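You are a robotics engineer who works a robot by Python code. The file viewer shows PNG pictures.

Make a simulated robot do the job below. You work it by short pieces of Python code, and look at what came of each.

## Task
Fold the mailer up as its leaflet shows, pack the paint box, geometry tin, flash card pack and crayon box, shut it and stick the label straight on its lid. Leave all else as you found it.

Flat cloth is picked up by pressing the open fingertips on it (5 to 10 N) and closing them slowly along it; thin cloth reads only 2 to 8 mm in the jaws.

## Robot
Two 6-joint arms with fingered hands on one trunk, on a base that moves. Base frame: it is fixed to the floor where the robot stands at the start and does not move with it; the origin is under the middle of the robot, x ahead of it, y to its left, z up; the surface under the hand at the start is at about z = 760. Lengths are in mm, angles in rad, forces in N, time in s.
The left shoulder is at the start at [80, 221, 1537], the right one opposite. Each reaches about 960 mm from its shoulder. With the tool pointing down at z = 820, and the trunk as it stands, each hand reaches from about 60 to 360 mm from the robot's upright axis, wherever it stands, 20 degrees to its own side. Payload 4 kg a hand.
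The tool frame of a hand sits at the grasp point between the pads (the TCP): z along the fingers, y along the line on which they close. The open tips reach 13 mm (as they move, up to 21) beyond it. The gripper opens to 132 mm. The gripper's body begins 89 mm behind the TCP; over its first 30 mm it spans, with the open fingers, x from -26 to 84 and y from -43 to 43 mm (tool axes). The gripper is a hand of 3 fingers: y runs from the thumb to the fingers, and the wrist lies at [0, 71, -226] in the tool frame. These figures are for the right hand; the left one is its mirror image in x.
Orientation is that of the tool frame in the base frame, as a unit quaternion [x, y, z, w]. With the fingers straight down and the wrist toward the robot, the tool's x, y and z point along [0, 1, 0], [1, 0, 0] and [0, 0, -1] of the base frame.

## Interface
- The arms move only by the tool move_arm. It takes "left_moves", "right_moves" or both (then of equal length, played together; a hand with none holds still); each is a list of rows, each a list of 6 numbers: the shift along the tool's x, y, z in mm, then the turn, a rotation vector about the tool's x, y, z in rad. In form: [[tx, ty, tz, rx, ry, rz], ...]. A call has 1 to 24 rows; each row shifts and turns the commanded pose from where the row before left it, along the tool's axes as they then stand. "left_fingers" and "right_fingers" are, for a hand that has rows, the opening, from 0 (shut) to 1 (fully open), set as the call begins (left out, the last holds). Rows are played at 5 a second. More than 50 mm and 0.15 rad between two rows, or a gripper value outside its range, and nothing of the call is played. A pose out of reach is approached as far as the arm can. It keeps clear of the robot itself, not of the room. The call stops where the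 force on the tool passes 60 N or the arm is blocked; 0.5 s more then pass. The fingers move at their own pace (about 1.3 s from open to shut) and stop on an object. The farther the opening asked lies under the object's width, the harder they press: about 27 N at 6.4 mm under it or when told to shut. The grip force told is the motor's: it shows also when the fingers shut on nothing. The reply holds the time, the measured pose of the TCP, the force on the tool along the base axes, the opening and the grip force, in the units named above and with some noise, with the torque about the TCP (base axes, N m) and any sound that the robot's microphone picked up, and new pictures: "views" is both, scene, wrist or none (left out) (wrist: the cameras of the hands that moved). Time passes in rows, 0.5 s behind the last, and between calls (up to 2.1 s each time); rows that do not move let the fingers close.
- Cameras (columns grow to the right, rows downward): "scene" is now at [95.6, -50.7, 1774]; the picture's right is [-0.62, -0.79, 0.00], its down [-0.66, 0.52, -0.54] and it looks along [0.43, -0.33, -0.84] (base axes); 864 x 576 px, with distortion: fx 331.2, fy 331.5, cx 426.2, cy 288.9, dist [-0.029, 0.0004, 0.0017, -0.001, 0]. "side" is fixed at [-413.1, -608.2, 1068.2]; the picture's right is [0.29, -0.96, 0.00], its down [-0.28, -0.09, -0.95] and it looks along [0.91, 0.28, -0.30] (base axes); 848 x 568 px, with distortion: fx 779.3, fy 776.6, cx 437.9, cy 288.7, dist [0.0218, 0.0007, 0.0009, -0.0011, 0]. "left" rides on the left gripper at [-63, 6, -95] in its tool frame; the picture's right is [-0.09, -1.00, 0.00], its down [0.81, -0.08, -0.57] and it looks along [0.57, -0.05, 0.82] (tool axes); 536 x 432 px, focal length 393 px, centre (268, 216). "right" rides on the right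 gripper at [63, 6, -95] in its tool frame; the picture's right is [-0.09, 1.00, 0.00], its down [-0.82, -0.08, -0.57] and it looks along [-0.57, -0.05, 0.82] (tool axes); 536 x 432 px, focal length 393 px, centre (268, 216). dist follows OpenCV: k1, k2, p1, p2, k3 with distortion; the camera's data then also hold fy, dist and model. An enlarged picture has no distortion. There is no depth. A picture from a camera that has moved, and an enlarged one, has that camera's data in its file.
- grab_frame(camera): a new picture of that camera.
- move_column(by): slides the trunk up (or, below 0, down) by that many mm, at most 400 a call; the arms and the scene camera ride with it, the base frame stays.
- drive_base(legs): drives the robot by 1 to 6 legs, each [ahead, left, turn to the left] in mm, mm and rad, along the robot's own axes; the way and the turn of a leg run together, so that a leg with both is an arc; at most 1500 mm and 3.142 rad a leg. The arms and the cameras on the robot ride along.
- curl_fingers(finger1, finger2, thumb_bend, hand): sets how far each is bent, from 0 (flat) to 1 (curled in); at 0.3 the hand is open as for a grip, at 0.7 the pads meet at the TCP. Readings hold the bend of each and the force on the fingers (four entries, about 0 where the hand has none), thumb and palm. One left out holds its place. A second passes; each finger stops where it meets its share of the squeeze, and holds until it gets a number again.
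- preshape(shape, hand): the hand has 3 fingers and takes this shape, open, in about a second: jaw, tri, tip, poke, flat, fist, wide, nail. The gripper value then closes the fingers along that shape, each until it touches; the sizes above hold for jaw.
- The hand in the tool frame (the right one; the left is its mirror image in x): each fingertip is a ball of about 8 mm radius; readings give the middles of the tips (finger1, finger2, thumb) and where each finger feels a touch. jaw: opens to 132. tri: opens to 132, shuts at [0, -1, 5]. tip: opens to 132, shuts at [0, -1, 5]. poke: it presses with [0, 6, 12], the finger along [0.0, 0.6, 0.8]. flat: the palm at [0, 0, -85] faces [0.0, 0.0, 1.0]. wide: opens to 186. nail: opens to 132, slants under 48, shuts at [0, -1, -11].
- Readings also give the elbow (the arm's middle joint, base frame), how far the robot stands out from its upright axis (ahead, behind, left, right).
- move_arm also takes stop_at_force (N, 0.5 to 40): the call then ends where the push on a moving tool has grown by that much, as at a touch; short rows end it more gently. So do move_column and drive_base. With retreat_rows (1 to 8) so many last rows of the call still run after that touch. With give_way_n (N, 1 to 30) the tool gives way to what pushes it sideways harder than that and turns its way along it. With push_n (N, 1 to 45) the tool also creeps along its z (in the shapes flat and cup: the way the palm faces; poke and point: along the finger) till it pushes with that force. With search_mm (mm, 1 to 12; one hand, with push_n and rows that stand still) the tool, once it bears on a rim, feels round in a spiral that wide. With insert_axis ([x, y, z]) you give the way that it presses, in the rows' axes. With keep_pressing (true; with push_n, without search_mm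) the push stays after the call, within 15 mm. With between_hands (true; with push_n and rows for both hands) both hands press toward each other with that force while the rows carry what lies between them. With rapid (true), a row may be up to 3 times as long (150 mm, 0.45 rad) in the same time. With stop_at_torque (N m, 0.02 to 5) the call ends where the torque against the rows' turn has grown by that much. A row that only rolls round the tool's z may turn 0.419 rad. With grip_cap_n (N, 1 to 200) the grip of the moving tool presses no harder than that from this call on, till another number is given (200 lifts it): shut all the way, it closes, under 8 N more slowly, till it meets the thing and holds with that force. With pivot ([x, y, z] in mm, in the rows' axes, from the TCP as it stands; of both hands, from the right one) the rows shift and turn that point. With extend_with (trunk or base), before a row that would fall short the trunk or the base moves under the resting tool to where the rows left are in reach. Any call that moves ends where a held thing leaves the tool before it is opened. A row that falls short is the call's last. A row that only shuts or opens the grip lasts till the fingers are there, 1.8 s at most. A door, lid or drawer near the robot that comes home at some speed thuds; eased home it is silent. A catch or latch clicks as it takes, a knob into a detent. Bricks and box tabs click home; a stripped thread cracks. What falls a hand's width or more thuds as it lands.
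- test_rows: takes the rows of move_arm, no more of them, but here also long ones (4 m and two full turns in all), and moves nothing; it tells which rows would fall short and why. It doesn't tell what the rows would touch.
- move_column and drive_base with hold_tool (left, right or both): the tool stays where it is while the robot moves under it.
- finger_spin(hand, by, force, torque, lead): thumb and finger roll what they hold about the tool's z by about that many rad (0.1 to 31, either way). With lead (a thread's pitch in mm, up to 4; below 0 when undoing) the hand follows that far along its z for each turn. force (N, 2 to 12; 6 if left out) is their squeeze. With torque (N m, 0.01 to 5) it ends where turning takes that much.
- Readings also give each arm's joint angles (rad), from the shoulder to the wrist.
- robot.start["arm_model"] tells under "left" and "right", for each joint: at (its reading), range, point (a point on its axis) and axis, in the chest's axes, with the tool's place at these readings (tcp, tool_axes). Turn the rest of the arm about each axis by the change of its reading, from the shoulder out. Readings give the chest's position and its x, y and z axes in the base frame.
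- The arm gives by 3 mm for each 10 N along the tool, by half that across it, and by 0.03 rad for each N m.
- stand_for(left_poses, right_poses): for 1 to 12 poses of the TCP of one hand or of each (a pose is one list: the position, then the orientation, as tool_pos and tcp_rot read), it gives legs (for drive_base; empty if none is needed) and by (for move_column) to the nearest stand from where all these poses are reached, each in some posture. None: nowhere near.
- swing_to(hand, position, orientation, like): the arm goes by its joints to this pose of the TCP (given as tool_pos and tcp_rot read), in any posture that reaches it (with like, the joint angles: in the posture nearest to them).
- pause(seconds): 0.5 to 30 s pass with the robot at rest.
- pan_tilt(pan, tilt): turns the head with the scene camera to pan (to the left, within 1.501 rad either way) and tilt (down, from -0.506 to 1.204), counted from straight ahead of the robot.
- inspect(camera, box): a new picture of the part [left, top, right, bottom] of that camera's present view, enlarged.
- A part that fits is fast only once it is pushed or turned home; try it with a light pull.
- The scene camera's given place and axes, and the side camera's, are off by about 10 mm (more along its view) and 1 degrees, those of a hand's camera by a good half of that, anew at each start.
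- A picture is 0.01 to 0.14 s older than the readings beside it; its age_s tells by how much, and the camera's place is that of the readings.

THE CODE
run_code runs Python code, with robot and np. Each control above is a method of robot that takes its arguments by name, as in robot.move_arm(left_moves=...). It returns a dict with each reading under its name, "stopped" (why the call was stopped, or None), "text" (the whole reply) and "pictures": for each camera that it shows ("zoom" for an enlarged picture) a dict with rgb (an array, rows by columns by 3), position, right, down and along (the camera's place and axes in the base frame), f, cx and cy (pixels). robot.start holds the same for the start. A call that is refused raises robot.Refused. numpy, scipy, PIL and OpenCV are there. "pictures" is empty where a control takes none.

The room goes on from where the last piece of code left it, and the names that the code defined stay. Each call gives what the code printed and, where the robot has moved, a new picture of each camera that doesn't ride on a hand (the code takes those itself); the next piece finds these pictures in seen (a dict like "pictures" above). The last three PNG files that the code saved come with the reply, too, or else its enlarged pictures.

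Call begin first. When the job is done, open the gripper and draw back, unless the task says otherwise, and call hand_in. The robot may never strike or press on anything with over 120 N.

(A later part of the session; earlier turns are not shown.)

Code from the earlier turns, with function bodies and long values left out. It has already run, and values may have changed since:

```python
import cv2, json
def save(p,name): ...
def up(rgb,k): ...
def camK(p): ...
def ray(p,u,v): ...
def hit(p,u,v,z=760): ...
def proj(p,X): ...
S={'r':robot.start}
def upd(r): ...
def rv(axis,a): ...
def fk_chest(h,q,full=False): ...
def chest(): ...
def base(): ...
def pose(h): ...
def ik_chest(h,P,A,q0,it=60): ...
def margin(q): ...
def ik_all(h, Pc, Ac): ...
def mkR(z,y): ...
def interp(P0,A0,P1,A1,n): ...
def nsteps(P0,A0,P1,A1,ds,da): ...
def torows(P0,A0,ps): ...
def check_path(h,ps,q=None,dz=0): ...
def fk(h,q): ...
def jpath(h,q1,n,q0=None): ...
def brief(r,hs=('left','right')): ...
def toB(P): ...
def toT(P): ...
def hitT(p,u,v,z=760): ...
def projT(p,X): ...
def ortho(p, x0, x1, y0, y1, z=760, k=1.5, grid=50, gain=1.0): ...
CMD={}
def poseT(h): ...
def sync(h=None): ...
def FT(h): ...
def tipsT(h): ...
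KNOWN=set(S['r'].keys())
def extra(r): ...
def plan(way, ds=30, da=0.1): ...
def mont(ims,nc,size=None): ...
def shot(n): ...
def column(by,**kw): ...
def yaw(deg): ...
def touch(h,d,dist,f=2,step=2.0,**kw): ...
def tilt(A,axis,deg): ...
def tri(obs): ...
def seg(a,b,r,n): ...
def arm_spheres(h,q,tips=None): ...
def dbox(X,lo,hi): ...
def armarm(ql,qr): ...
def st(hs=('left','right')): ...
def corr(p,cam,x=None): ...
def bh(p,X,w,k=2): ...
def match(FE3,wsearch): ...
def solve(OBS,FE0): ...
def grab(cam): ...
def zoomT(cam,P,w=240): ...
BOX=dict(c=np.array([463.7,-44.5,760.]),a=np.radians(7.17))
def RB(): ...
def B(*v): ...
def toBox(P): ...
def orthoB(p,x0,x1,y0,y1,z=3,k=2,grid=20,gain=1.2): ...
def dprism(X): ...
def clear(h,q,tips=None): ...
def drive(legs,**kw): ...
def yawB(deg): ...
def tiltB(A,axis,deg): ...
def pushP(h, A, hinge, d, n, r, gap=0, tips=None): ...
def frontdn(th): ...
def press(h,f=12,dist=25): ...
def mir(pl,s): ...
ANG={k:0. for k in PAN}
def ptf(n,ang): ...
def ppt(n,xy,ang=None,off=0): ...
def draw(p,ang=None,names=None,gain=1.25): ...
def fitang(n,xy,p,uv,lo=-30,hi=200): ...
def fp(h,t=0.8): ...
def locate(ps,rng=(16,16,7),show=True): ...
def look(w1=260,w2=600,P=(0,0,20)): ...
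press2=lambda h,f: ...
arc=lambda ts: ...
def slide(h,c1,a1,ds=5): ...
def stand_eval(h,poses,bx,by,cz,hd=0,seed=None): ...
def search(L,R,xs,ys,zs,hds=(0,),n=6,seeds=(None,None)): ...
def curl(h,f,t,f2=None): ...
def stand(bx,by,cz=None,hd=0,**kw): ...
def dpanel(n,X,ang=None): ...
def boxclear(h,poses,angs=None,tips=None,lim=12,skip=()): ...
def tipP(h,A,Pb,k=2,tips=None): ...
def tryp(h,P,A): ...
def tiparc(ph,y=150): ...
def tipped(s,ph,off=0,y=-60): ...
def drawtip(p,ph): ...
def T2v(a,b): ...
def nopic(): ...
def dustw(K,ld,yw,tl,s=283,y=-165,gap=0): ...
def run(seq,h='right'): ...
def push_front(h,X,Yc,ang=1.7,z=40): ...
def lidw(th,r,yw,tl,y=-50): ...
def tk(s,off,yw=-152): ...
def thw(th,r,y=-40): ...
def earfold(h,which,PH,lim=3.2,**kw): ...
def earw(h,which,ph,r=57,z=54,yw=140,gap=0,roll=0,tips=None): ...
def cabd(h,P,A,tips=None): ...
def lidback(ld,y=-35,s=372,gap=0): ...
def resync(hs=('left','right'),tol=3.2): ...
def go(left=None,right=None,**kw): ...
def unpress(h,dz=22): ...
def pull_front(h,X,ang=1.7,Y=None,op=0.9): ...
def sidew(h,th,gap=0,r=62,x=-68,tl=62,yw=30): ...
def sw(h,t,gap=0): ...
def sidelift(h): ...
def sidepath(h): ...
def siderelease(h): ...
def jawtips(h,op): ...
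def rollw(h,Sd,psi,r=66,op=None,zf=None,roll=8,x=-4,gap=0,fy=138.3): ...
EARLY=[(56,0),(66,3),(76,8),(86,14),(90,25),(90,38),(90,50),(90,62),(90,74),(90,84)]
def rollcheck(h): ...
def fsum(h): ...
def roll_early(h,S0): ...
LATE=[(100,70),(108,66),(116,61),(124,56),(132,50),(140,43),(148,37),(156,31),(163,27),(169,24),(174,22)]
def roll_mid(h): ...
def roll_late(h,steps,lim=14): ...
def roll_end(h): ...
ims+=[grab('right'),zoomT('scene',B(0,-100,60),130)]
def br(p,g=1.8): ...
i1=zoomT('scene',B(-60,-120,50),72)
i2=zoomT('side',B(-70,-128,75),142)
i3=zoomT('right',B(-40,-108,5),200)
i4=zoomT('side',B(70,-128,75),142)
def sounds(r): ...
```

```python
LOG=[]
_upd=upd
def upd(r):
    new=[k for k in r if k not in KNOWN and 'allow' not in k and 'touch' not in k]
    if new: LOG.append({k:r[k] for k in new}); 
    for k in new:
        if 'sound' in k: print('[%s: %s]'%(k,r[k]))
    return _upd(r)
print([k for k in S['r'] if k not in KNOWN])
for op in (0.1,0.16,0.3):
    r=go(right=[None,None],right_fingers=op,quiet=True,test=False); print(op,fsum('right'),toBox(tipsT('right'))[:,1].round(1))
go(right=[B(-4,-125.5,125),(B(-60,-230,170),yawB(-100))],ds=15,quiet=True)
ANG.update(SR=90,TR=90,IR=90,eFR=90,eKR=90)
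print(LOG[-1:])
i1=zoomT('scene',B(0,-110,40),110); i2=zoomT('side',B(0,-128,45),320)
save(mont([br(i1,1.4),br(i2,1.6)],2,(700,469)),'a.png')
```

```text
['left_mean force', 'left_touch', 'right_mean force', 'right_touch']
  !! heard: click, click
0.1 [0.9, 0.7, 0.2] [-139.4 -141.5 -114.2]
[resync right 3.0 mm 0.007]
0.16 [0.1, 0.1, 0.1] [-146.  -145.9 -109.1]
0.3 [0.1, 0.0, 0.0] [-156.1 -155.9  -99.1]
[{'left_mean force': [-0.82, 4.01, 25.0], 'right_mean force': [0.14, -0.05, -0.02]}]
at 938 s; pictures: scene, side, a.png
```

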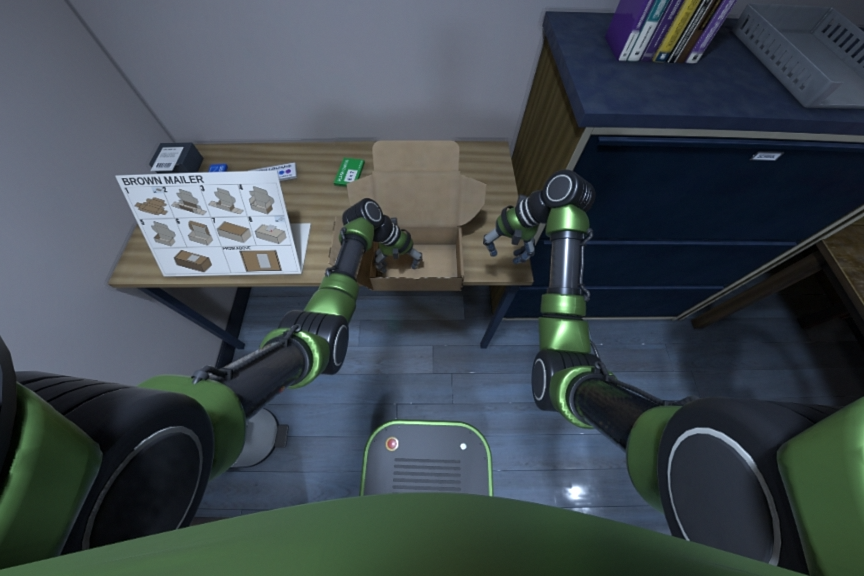

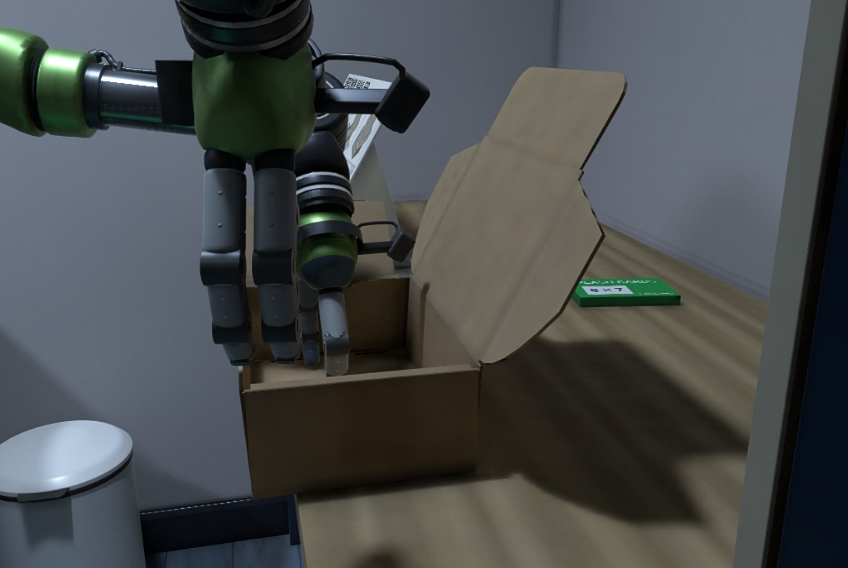

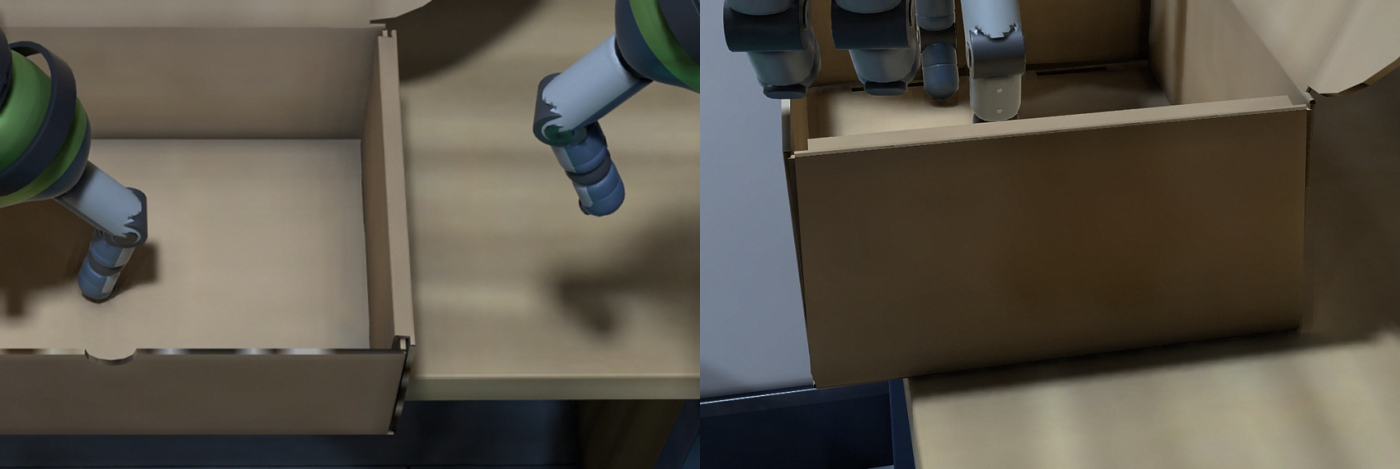

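```python
unpress('left')
go(left=[B(-8,40,150),(B(-170,150,160),tiltB(yawB(95),[0,1,0],-15))],quiet=True)
stand(-220,50,1440,hold_tool='both')
go(right=[(B(-8,-54,130),yawB(-92)),B(-8,-54,30)],right_fingers=0.55,ds=20,quiet=True); press('right',26)
a,b=look(w1=200,w2=600); 
c0,a0=BOX['c'].copy(),BOX['a']; locate([a,b],(4,4,1.5))
save(mont([draw(a),draw(b)],2,(750,500)),'a.png')
Wl=rollcheck('left')
w,op,_,_=rollw('left',52,0,op=0.8,gap=12)
go(left=[(w[0]+RB()@[-90,0,15],w[1]),w]+Wl,dry=True,ds=45)
```

```text
base [-225.7   46.5] -0.008
  !! time_s: 953.9 []
t=960 | r P=[374.9, -68.7, 777.1] d=[1.1, -0.4, 10.1] F=[-6.1, -1.5, 24.7] op=72.3 ff=[7.5, 8.4, 9.0] m=0.66
box moved [6.7 1.5 1.5] score 0.172 now [388.4 -13. ] 2.5
left near box: {'th:IL': (-2, 0)}
left near box: {'th:IL': (-2, 0)}
left near box: {'th:IL': (-2, 0)}
left near box: {'th:IL': (-1, 0)}
100 0.5 12 [-4. 99. 83.] left near box: {'f2:eFL': (2, 0), 'f1:eKL': (4, 0), 'f1:SL': (-2, 0), 'f2:SL': (-2, 0), 'f1:TL': (2, 0), 'f2:TL': (2, 0), 'th:IL': (-1, 0)}
116 0.47 6 [ -4. 100.  69.] left near box: {'f2:eFL': (2, 0), 'f1:eKL': (4, 0), 'f1:SL': (-2, 0), 'f2:SL': (-2, 0), 'f1:TL': (-2, 0), 'f2:TL': (-2, 0), 'th:IL': (-2, 0)}
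132 0.41 1 [ -4. 103.  55.] left near box: {'f2:eFL': (1, 0), 'f1:eKL': (3, 0), 'f1:SL': (-3, 0), 'f2:SL': (-3, 0), 'f1:TL': (2, 0), 'f2:TL': (2, 0), 'th:IL': (-1, 0)}
148 0.32 0 [ -4. 109.  41.] left near box: {'f2:eFL': (2, 0), 'f1:eKL': (3, 0), 'f1:SL': (-3, 0), 'f2:SL': (-3, 0), 'f1:TL': (-2, 0), 'f2:TL': (-2, 0), 'th:IL': (-1, 0)}
163 0.21 -1 [ -4. 116.  31.] left near box: {'f2:eFL': (2, 0), 'f1:eKL': (3, 0), 'f1:SL': (-2, 0), 'f2:SL': (-2, 0), 'th:IL': (-1, 0)}
174 0.12 -1 [ -4. 122.  26.] left near box: {'f2:eFL': (2, 0), 'f1:eKL': (3, 0), 'f1:SL': (-2, 0), 'f2:SL': (-2, 0), 'th:IL': (-1, 0)}
left min margin 0.15 at row 4/28 [ 0.28  0.15  0.    1.6   0.85 -1.86  1.55] end [-0.18  0.46  0.    0.91  0.69 -1.27  1.62]
left clearance {'leaf': -3, 'cab': 402, 'wall': 481, 'table': 107}
arm-arm 51
at 960 s; pictures: scene, side, a.png
```

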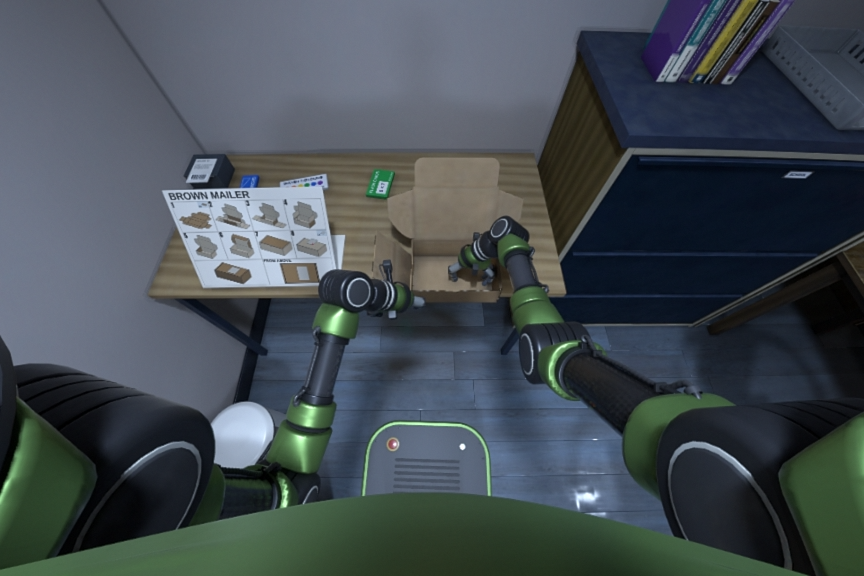

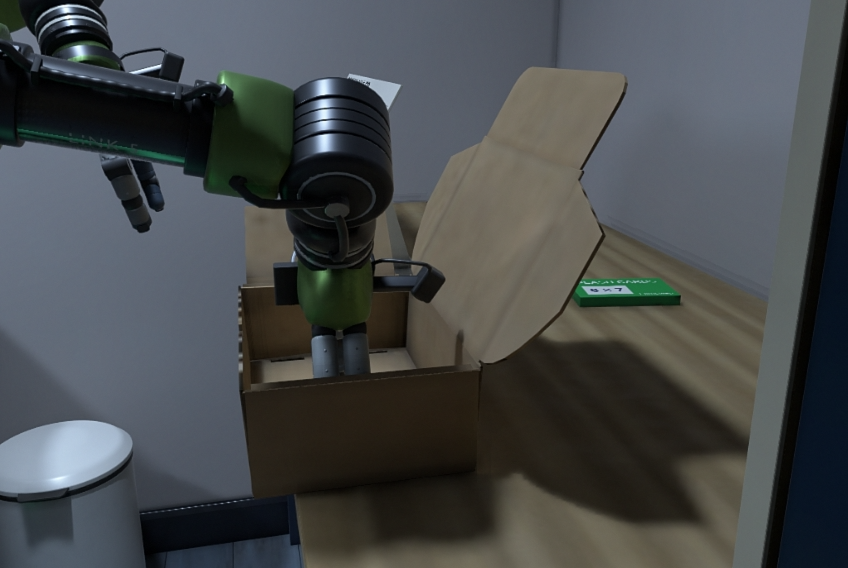

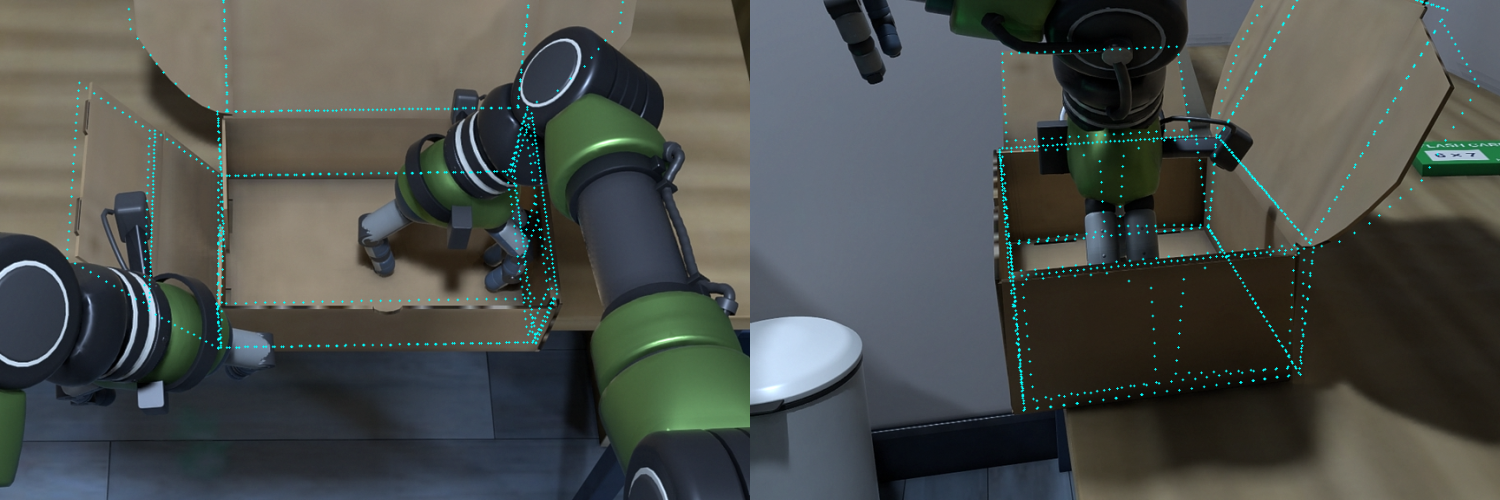

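```python
BOX['c'],BOX['a']=c0,a0
h='left'
def wl(Sd,psi,gap=0): return rollw(h,Sd,psi,op=0.55,roll=14,gap=gap,x=-8)
w=wl(52,0,12)[0]
go(left=[(w[0]+RB()@[-110,-10,25],w[1]),w]+[wl(*e)[0] for e in EARLY],dry=True,ds=60)
for e in EARLY[-2:]: boxclear(h,[wl(*e)[0]],[wl(*e)[2]],tips=jawtips(h,0.55),lim=6)
go(left=[(w[0]+RB()@[-110,-10,25],w[1])],left_fingers=0.55,quiet=True); go(left=[w],ds=12,quiet=True)
for e in EARLY:
    go(left=[wl(*e)[0]],ds=6,quiet=True); print(e,fsum(h),end='; ')
    if sum(fsum(h))>7: print('ABORT'); break
a=wl(*e)[2]
save(mont([draw(grab(h),a,['SL','TL','IL'],1.5),draw(zoomT('scene',B(0,100,90),130),a,['SL','TL','IL'])],2,(600,430)),'a.png')
```

```text
left min margin 0.12 at row 4/16 [ 0.28  0.09  0.    1.66  0.96 -1.89  1.57] end [-0.11  0.38  0.    1.18  0.94 -1.46  1.64]
left clearance {'leaf': 6, 'cab': 409, 'wall': 478, 'table': 174}
arm-arm 55
every row is in reach
left near box: {'th:IL': (-1, 0)}
left near box: {'th:IL': (-1, 0)}
left clearance {'leaf': 6, 'cab': 588, 'wall': 478, 'table': 178}
Traceback (most recent call last):
  File "code92", line 8, in <module>
    go(left=[(w[0]+RB()@[-110,-10,25],w[1])],left_fingers=0.55,quiet=True); go(left=[w],ds=12,quiet=True)
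                                                                            ~~^^^^^^^^^^^^^^^^^^^^^^^^^^^
  File "code76", line 14, in go
    return _go(left=left,right=right,**kw)
  File "code21", line 44, in go
    if bad: raise RuntimeError(bad)
            ^^^^^^^^^^^^^^^^^^^^^^^
RuntimeError: too close
at 961 s; pictures: scene, side
```

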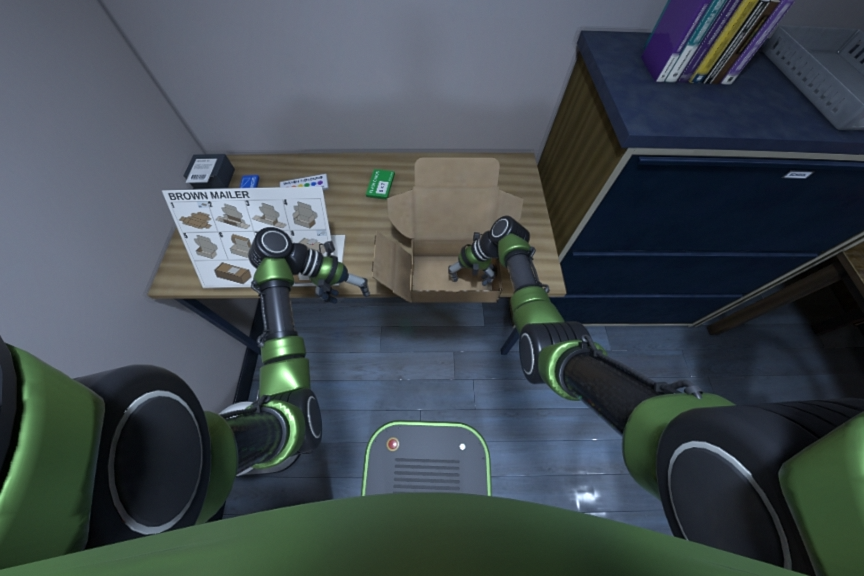

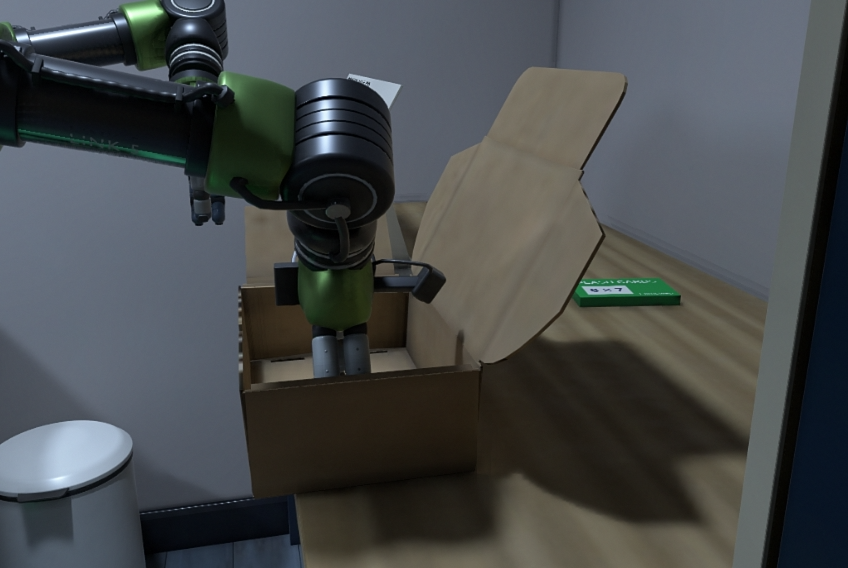

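```python
def wl(Sd,psi,gap=0): return rollw(h,Sd,psi,op=0.55,roll=14,gap=gap,x=float(np.interp(Sd,[56,86],[-40,-8])))
go(left=[wl(52,0,12)[0]],ds=12,quiet=True,minclear=15)
for e in EARLY:
    go(left=[wl(*e)[0]],ds=6,quiet=True); print(e,fsum(h),end='; ')
    if sum(fsum(h))>7: print('ABORT'); break
a=wl(*e)[2]
save(mont([draw(grab(h),a,['SL','TL','IL'],1.5),draw(zoomT('scene',B(0,100,90),130),a,['SL','TL','IL'])],2,(600,430)),'a.png')
```

```text
(56, 0) [0.0, 0.0, 0.2]; (66, 3) [0.0, 0.0, 0.3]; (76, 8) [0.0, 0.0, 0.4]; (86, 14) [0.1, 0.0, 0.5]; (90, 25) [0.0, 0.0, 1.7]; (90, 38) [0.0, 0.0, 2.1]; (90, 50) [0.0, 0.0, 2.1]; (90, 62) [0.0, 0.0, 1.9]; (90, 74) [0.0, 0.0, 1.8]; (90, 84) [0.1, 0.1, 1.7];
at 978 s; pictures: scene, side, a.png
```

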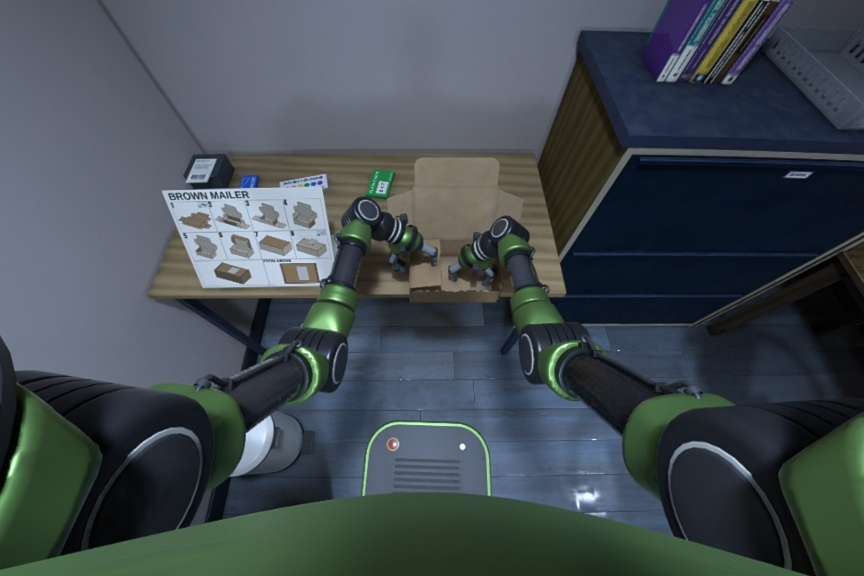

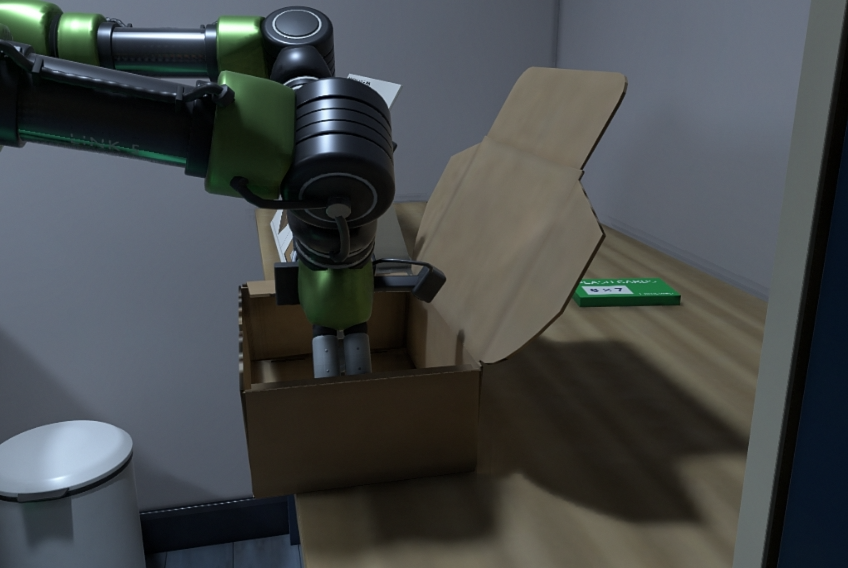

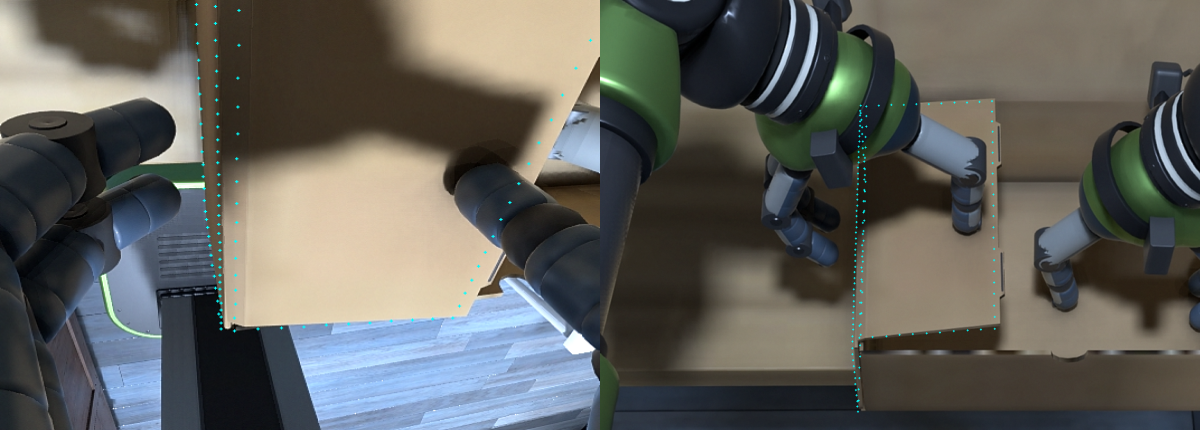

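```python
BOX['c']=B(0.5,-1.5,0)
w,op,a,ro=rollw(h,90,92,zf=72,fy=140); go(left=[w],left_fingers=float(op),ds=5,quiet=True); print(fsum(h))
ims=roll_late(h,LATE[:-2],lim=12)
go(left=[(B(-4,122,26),yawB(90))],ds=4,quiet=True)
go(left=[None,None],left_fingers=0.1,grip_cap_n=40,quiet=True,test=False); print(fsum(h),FT(h).round(1))
go(left=[(B(-4,125.3,25),yawB(90))],ds=4,quiet=True)
go(left=[None]*4,left_fingers=0,quiet=True,test=False); r=upd(robot.pause(seconds=1)); extra(r); print(fsum(h),r['left_opening'],FT(h).round(1),toBox(tipsT(h))[:,1].round(1))
save(mont(ims[1:]+[zoomT('scene',B(0,100,60),130)],2,(600,400)),'a.png')
```

```text
[0.0, 0.1, 1.2]
100 [0.1, 0.0, 1.1]; 108 [0.0, 0.0, 1.0]; 116 [0.0, 0.0, 1.0]; 124 [0.1, 0.1, 0.9]; 132 [0.1, 0.1, 1.4]; 140 [0.0, 0.1, 1.6]; 148 [0.9, 0.5, 1.3];   !! time_s: 995.9 []
156 [0.2, 0.0, 1.3];   !! time_s: 999.1 []
163 [0.3, 0.4, 1.4];   !! time_s: 1002.4 []
[8.2, 8.5, 15.0] [-0.1  1.7  0.3]
  !! time_s: 1005.8 []
[11.9, 13.6, 25.3] 6.9 [ 0.3  0.7 -1. ] [132.2 132.6 112.3]
at 1009 s; pictures: scene, side, a.png
```

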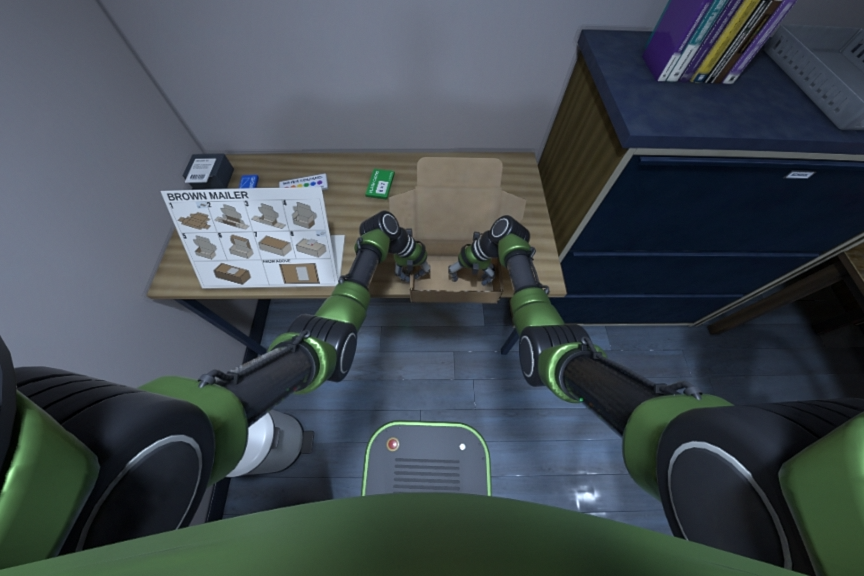

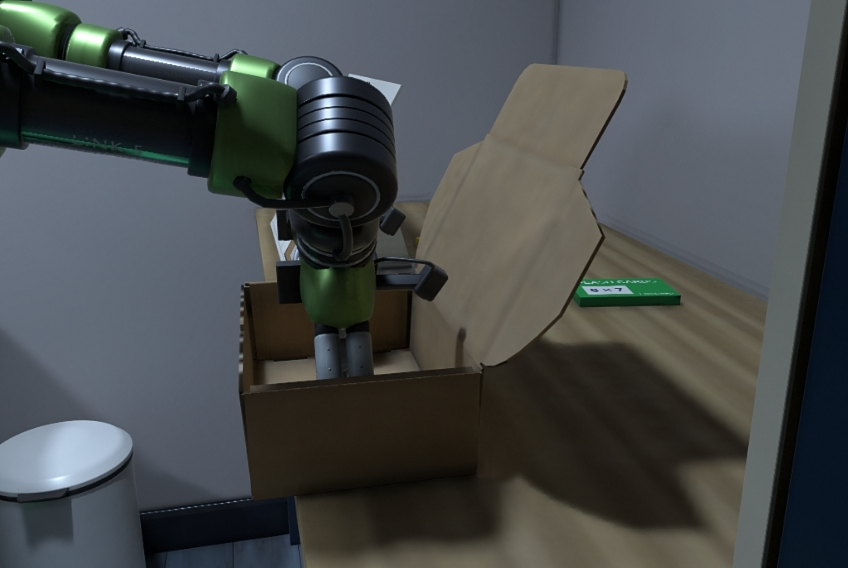

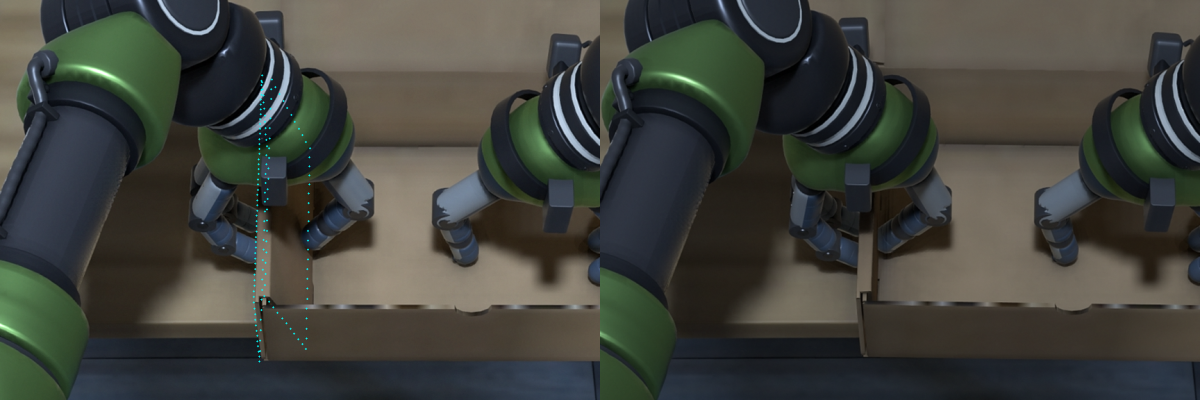

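```python
import inspect as _i
_mv=robot.move_arm
class RW:
    def __init__(s,r): s._r=r
    def __getattr__(s,n):
        f=getattr(s._r,n)
        if not callable(f): return f
        def g(*a,**k):
            r=f(*a,**k)
            if isinstance(r,dict):
                if r.get('stopped') and 'as much as was asked' not in r['stopped']: print('[STOP %s]'%r['stopped'][:200])
                if n!='move_arm':
                    for l in r.get('text','').split('\n'):
                        if l.startswith('heard'): print('[%s]'%l)
            return r
        return g
if not isinstance(robot,RW): robot=RW(robot)
st()
for op in (0.1,0.16,0.3):
    r=go(left=[None,None],left_fingers=op,quiet=True,test=False); print(op,fsum('left'),toBox(tipsT('left'))[:,1].round(1))
go(left=[CMD['left'][0]+[0,0,100],(B(-60,230,170),yawB(100))],ds=15,quiet=True)
ANG.update(SL=90,TL=90,IL=90,eFL=90,eKL=90)
unpress('right'); go(right=[B(-8,-54,140),(B(-60,-230,170),yawB(-100))],ds=20,quiet=True)
a,b=look(w1=150,w2=500,P=(10,0,40))
save(mont([br(a,1.3),br(b,1.5)],2,(800,535)),'a.png')
```

```text
t=1009 | l P=[376.9, 109.5, 785.9] d=[-0.1, 0.0, 0.2] F=[0.3, 0.7, -1.0] op=6.9 ff=[11.9, 13.6, 25.3] m=0.70 | r P=[377.6, -68.5, 777.8] d=[3.9, -0.2, 10.8] F=[-0.0, -1.1, 3.6] op=72.8 ff=[0.0, 0.1, 3.6] m=0.65
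0.1 [0.1, 0.2, 0.4] [134.1 135.  108.7]
0.16 [0.1, 0.1, 0.0] [142.8 144.3 103.7]
0.3 [0.1, 0.0, 0.0] [152.3 151.2  95.4]
[resync right 10.8 mm 0.010]
at 1021 s; pictures: scene, side, a.png
```

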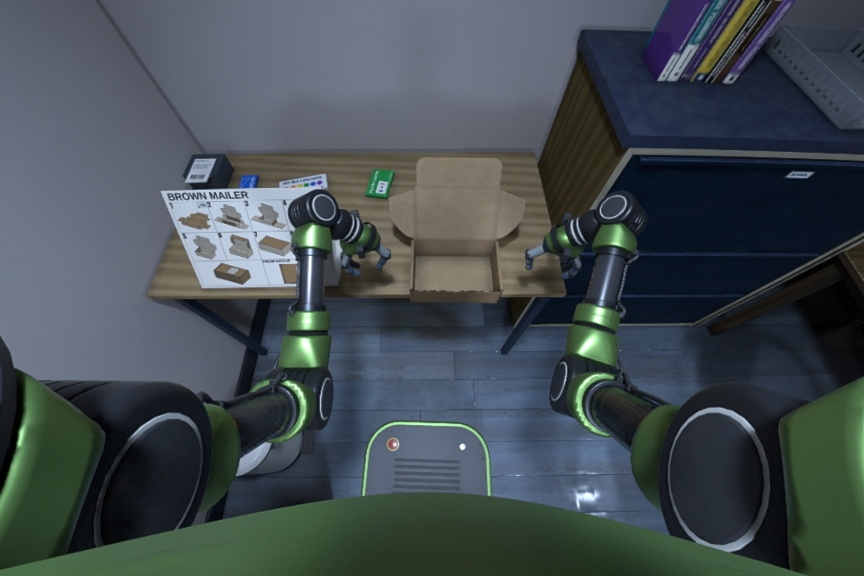

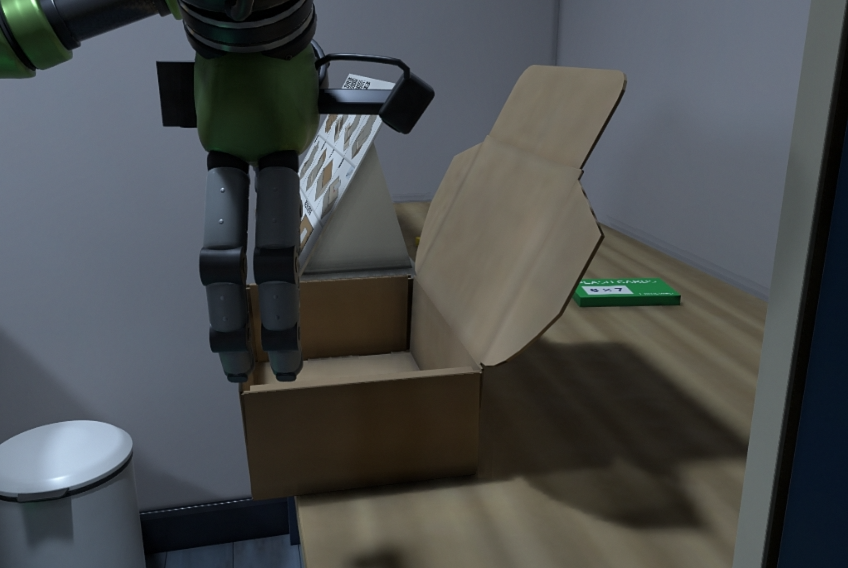

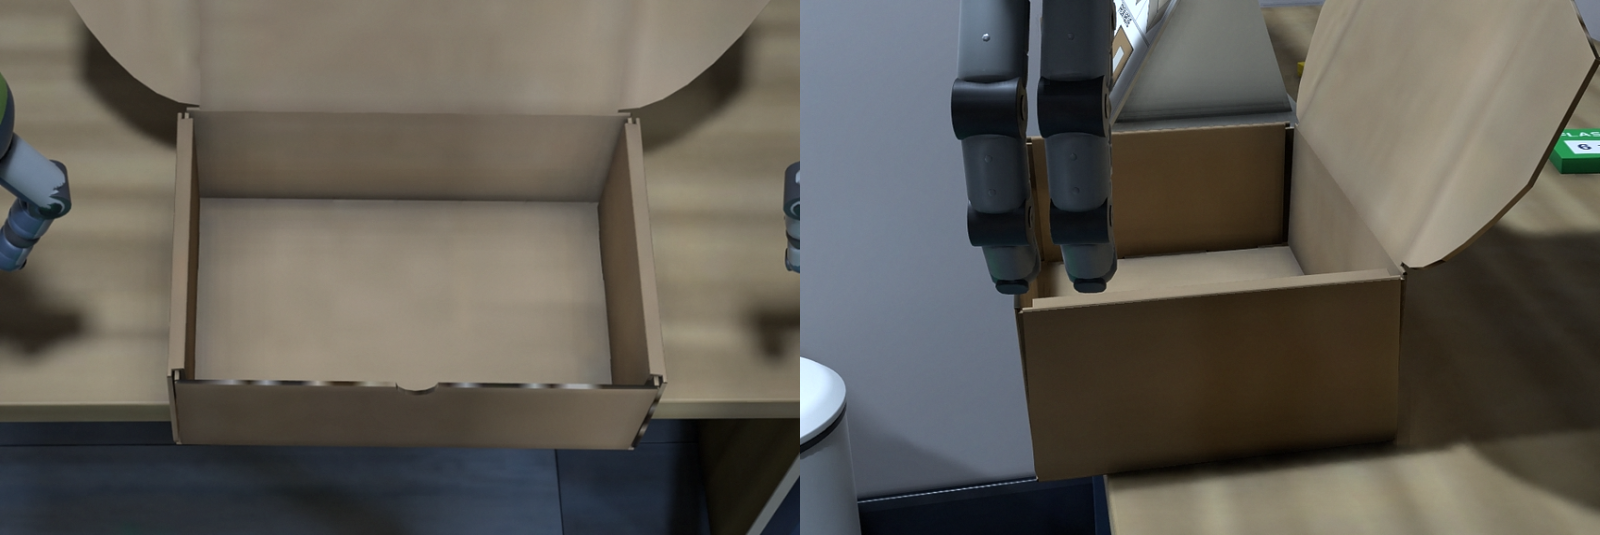

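```python
go(right=[(B(-130,-200,200),yawB(-100))],quiet=True)
i1=zoomT('side',B(0,120,15),190); i2=zoomT('scene',B(10,118,10),72); i3=zoomT('scene',B(10,-118,10),72)
save(np.vstack([cv2.resize(br(i1,2),(1300,870))[250:620],mont([br(i2,1.5),br(i3,1.5)],2,(650,433))]),'a.png')
```

```text
right min margin 0.01 at row 3/3 [ 0.29  0.11  0.    1.92  0.78 -2.    1.78] end [ 0.29  0.11  0.    1.92  0.78 -2.    1.78]
at 1022 s; pictures: scene, side, a.png
```

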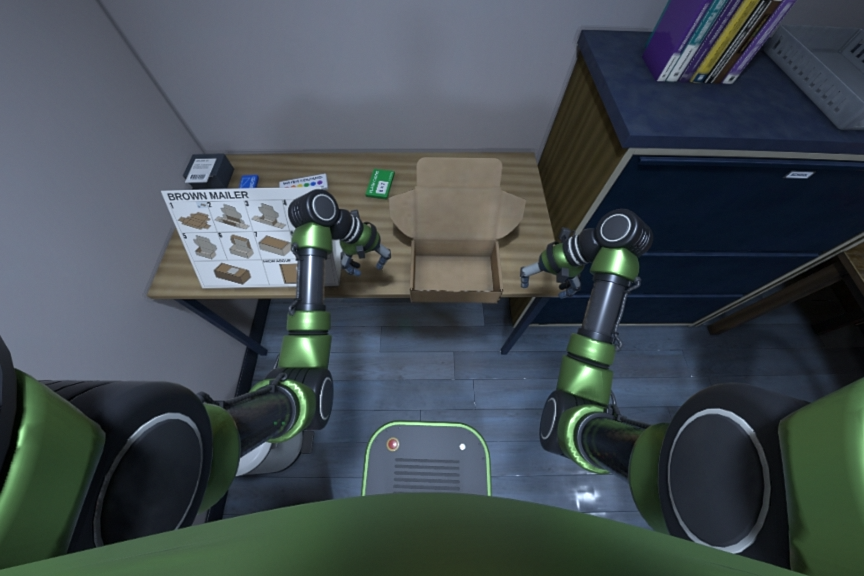

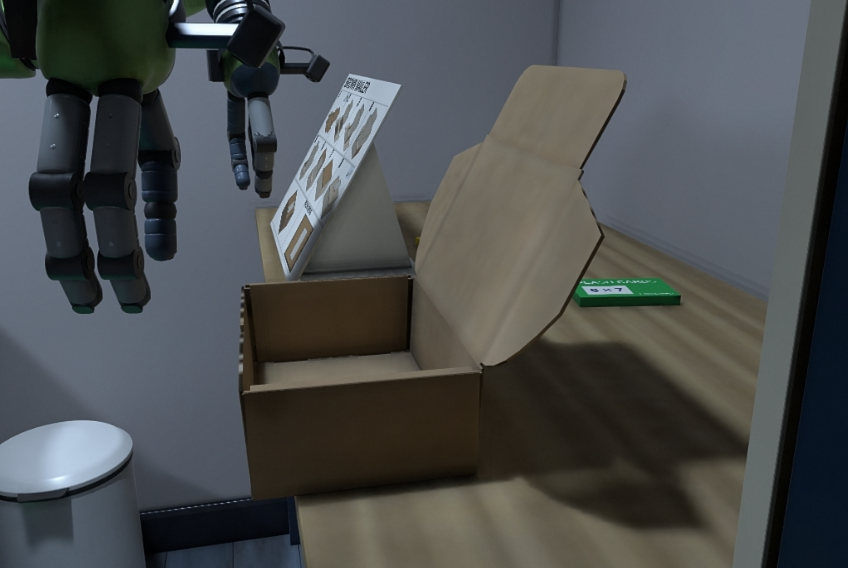

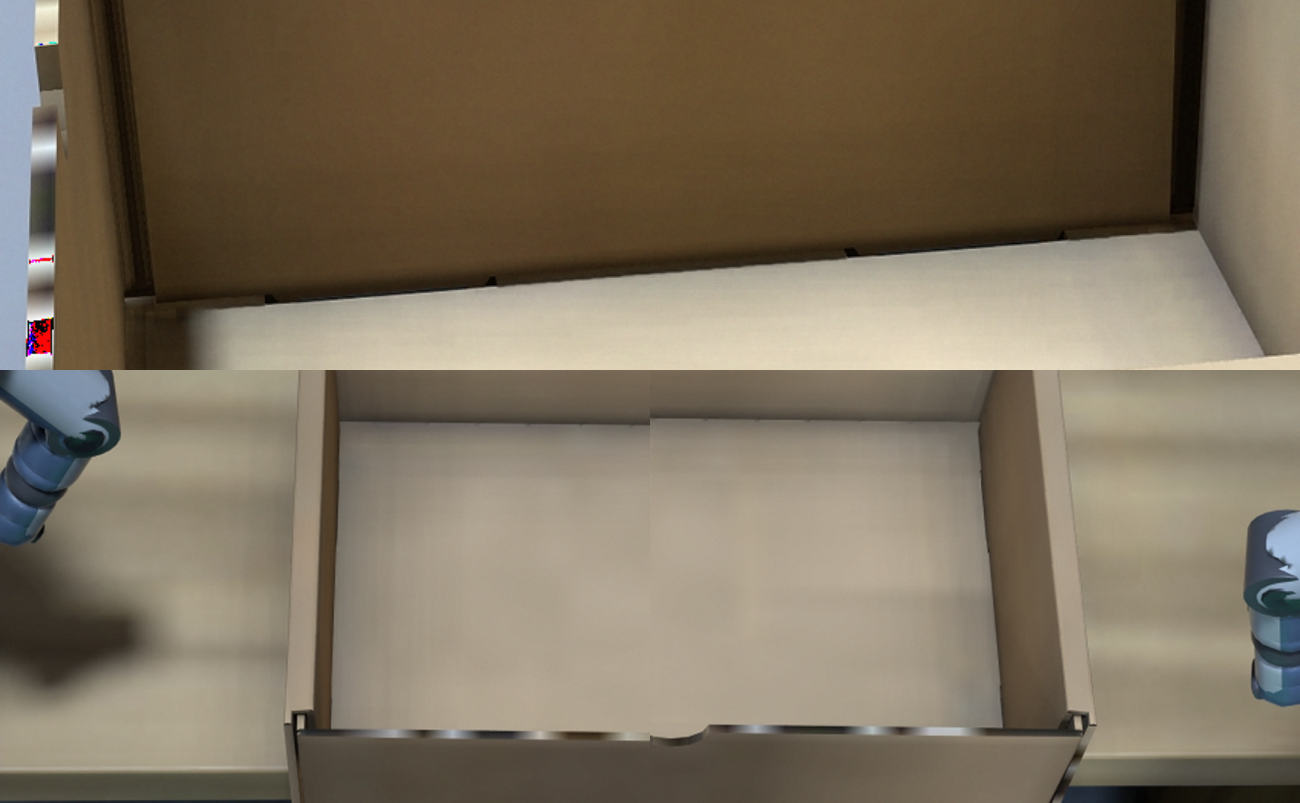

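```python
BOX['c']=np.array([384,-18.5,760.]); BOX['a']=np.radians(0.4); ANG.update(K=87,lid=-26,F=87)
go(right=[(B(-150,-120,150),tiltB(yawB(-95),[0,1,0],-10)),(B(-145,-10,110),None)],quiet=True)
push_front('right',425,-18)
go(right=[CMD['right'][0]+[-20,0,100],([230,-180,930],tilt(yaw(-115),[0,1,0],-20))],left=[None,([230,250,950],tilt(yaw(115),[0,1,0],-20))],quiet=True)
a,b=look(w1=150,w2=500,P=(10,0,40)); save(mont([draw(a),draw(b)],2,(700,467)),'a.png')
stand(-225,46,1580); st()
print({k:round(v) for k,v in clear('left',S['r']['left_joint angles']).items()})
```

```text
[resync right 3.2 mm 0.006]
[resync right 3.3 mm 0.007]
F=[-0.6, 0.1, 0.6] ff=[0.2, 0.0, 0.1]
t=1038 | l P=[230.3, 248.4, 1094.0] d=[0.0, 0.0, 0.0] F=[-0.1, -0.0, 0.0] op=38.7 ff=[0.0, 0.0, 0.0] m=0.35 | r P=[230.7, -179.5, 1073.7] d=[0.0, 0.0, 0.0] F=[0.4, 0.3, 0.2] op=131.2 ff=[0.1, 0.0, 0.0] m=0.42
{'leaf': 249, 'cab': 620, 'wall': 553, 'table': 428}
at 1038 s; pictures: scene, side, a.png
```

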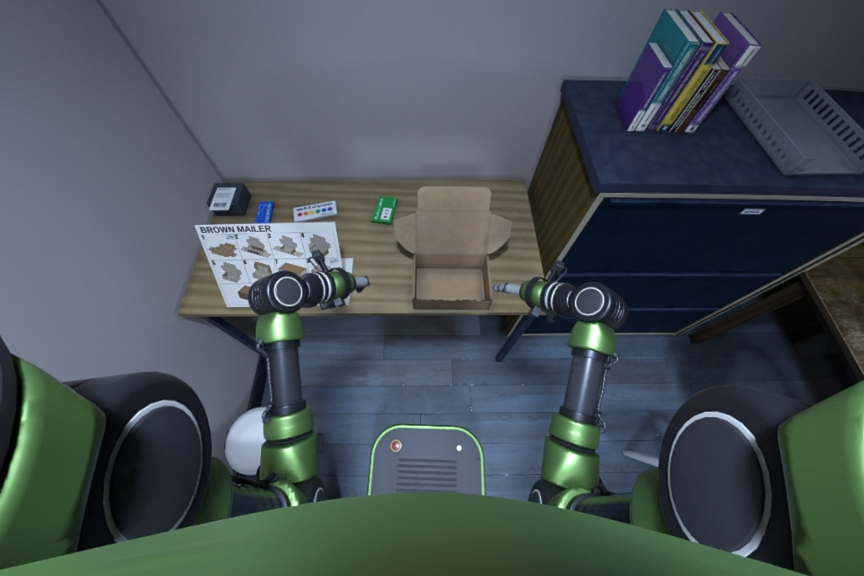

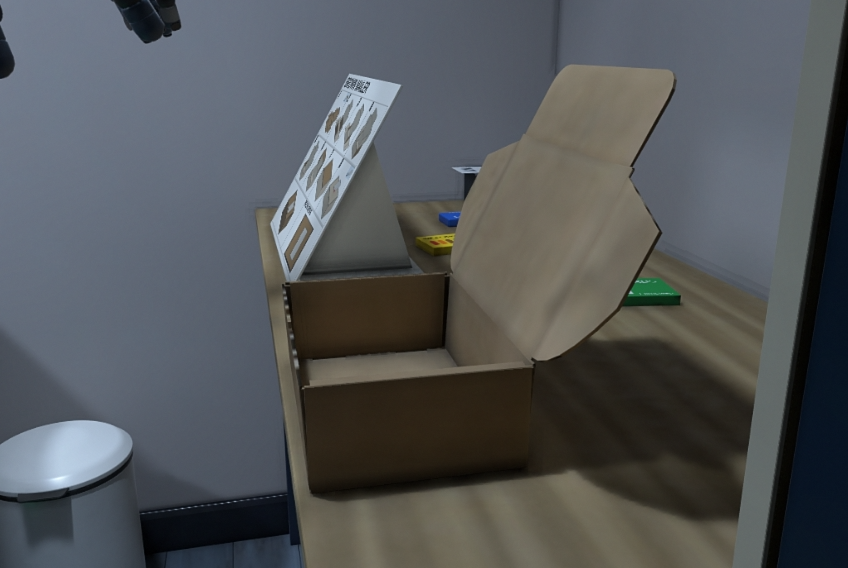

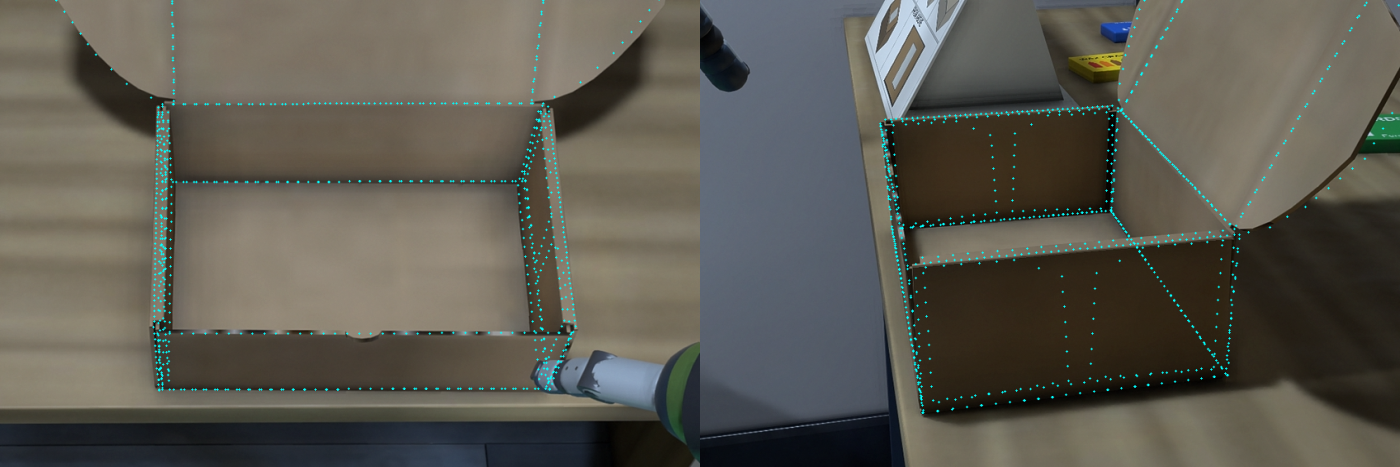

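```python
st()
p=grab('scene'); save(p['rgb'],'a.png') if False else None
```

```text
t=1038 | l P=[230.3, 248.4, 1094.0] d=[0.0, 0.0, 0.0] F=[-0.1, -0.0, 0.0] op=38.7 ff=[0.0, 0.0, 0.0] m=0.35 | r P=[230.7, -179.5, 1073.7] d=[0.0, 0.0, 0.0] F=[0.4, 0.3, 0.2] op=131.2 ff=[0.1, 0.0, 0.0] m=0.42
at 1038 s; pictures: none, as the robot has not moved
```

```python
p=grab('scene'); save(p,'a.png')
```

```text
at 1038 s; pictures: a.png
```

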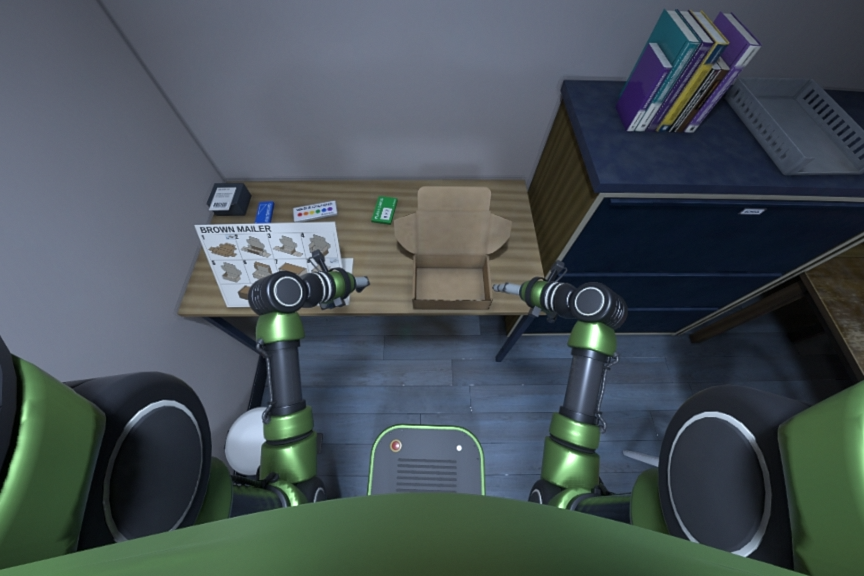

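```python
AL=tilt(yaw(115),[0,1,0],-35); AR=tilt(yaw(-115),[0,1,0],-35)
go(left=[([260,260,1200],AL)],right=[([260,-170,1200],AR)],dry=True)
```

```text
left min margin 0.16 at row 5/5 [ 0.23 -0.24  0.    2.41  0.81 -1.41  1.77] end [ 0.23 -0.24  0.    2.41  0.81 -1.41  1.77]
left clearance {'leaf': 252, 'cab': 618, 'wall': 541, 'table': 445}
right min margin 0.17 at row 5/5 [ 0.24 -0.23  0.    2.4   0.82 -1.42  1.76] end [ 0.24 -0.23  0.    2.4   0.82 -1.42  1.76]
right clearance {'leaf': 486, 'cab': 252, 'wall': 657, 'table': 433}
arm-arm 292
every row is in reach
at 1038 s; pictures: scene, side
```

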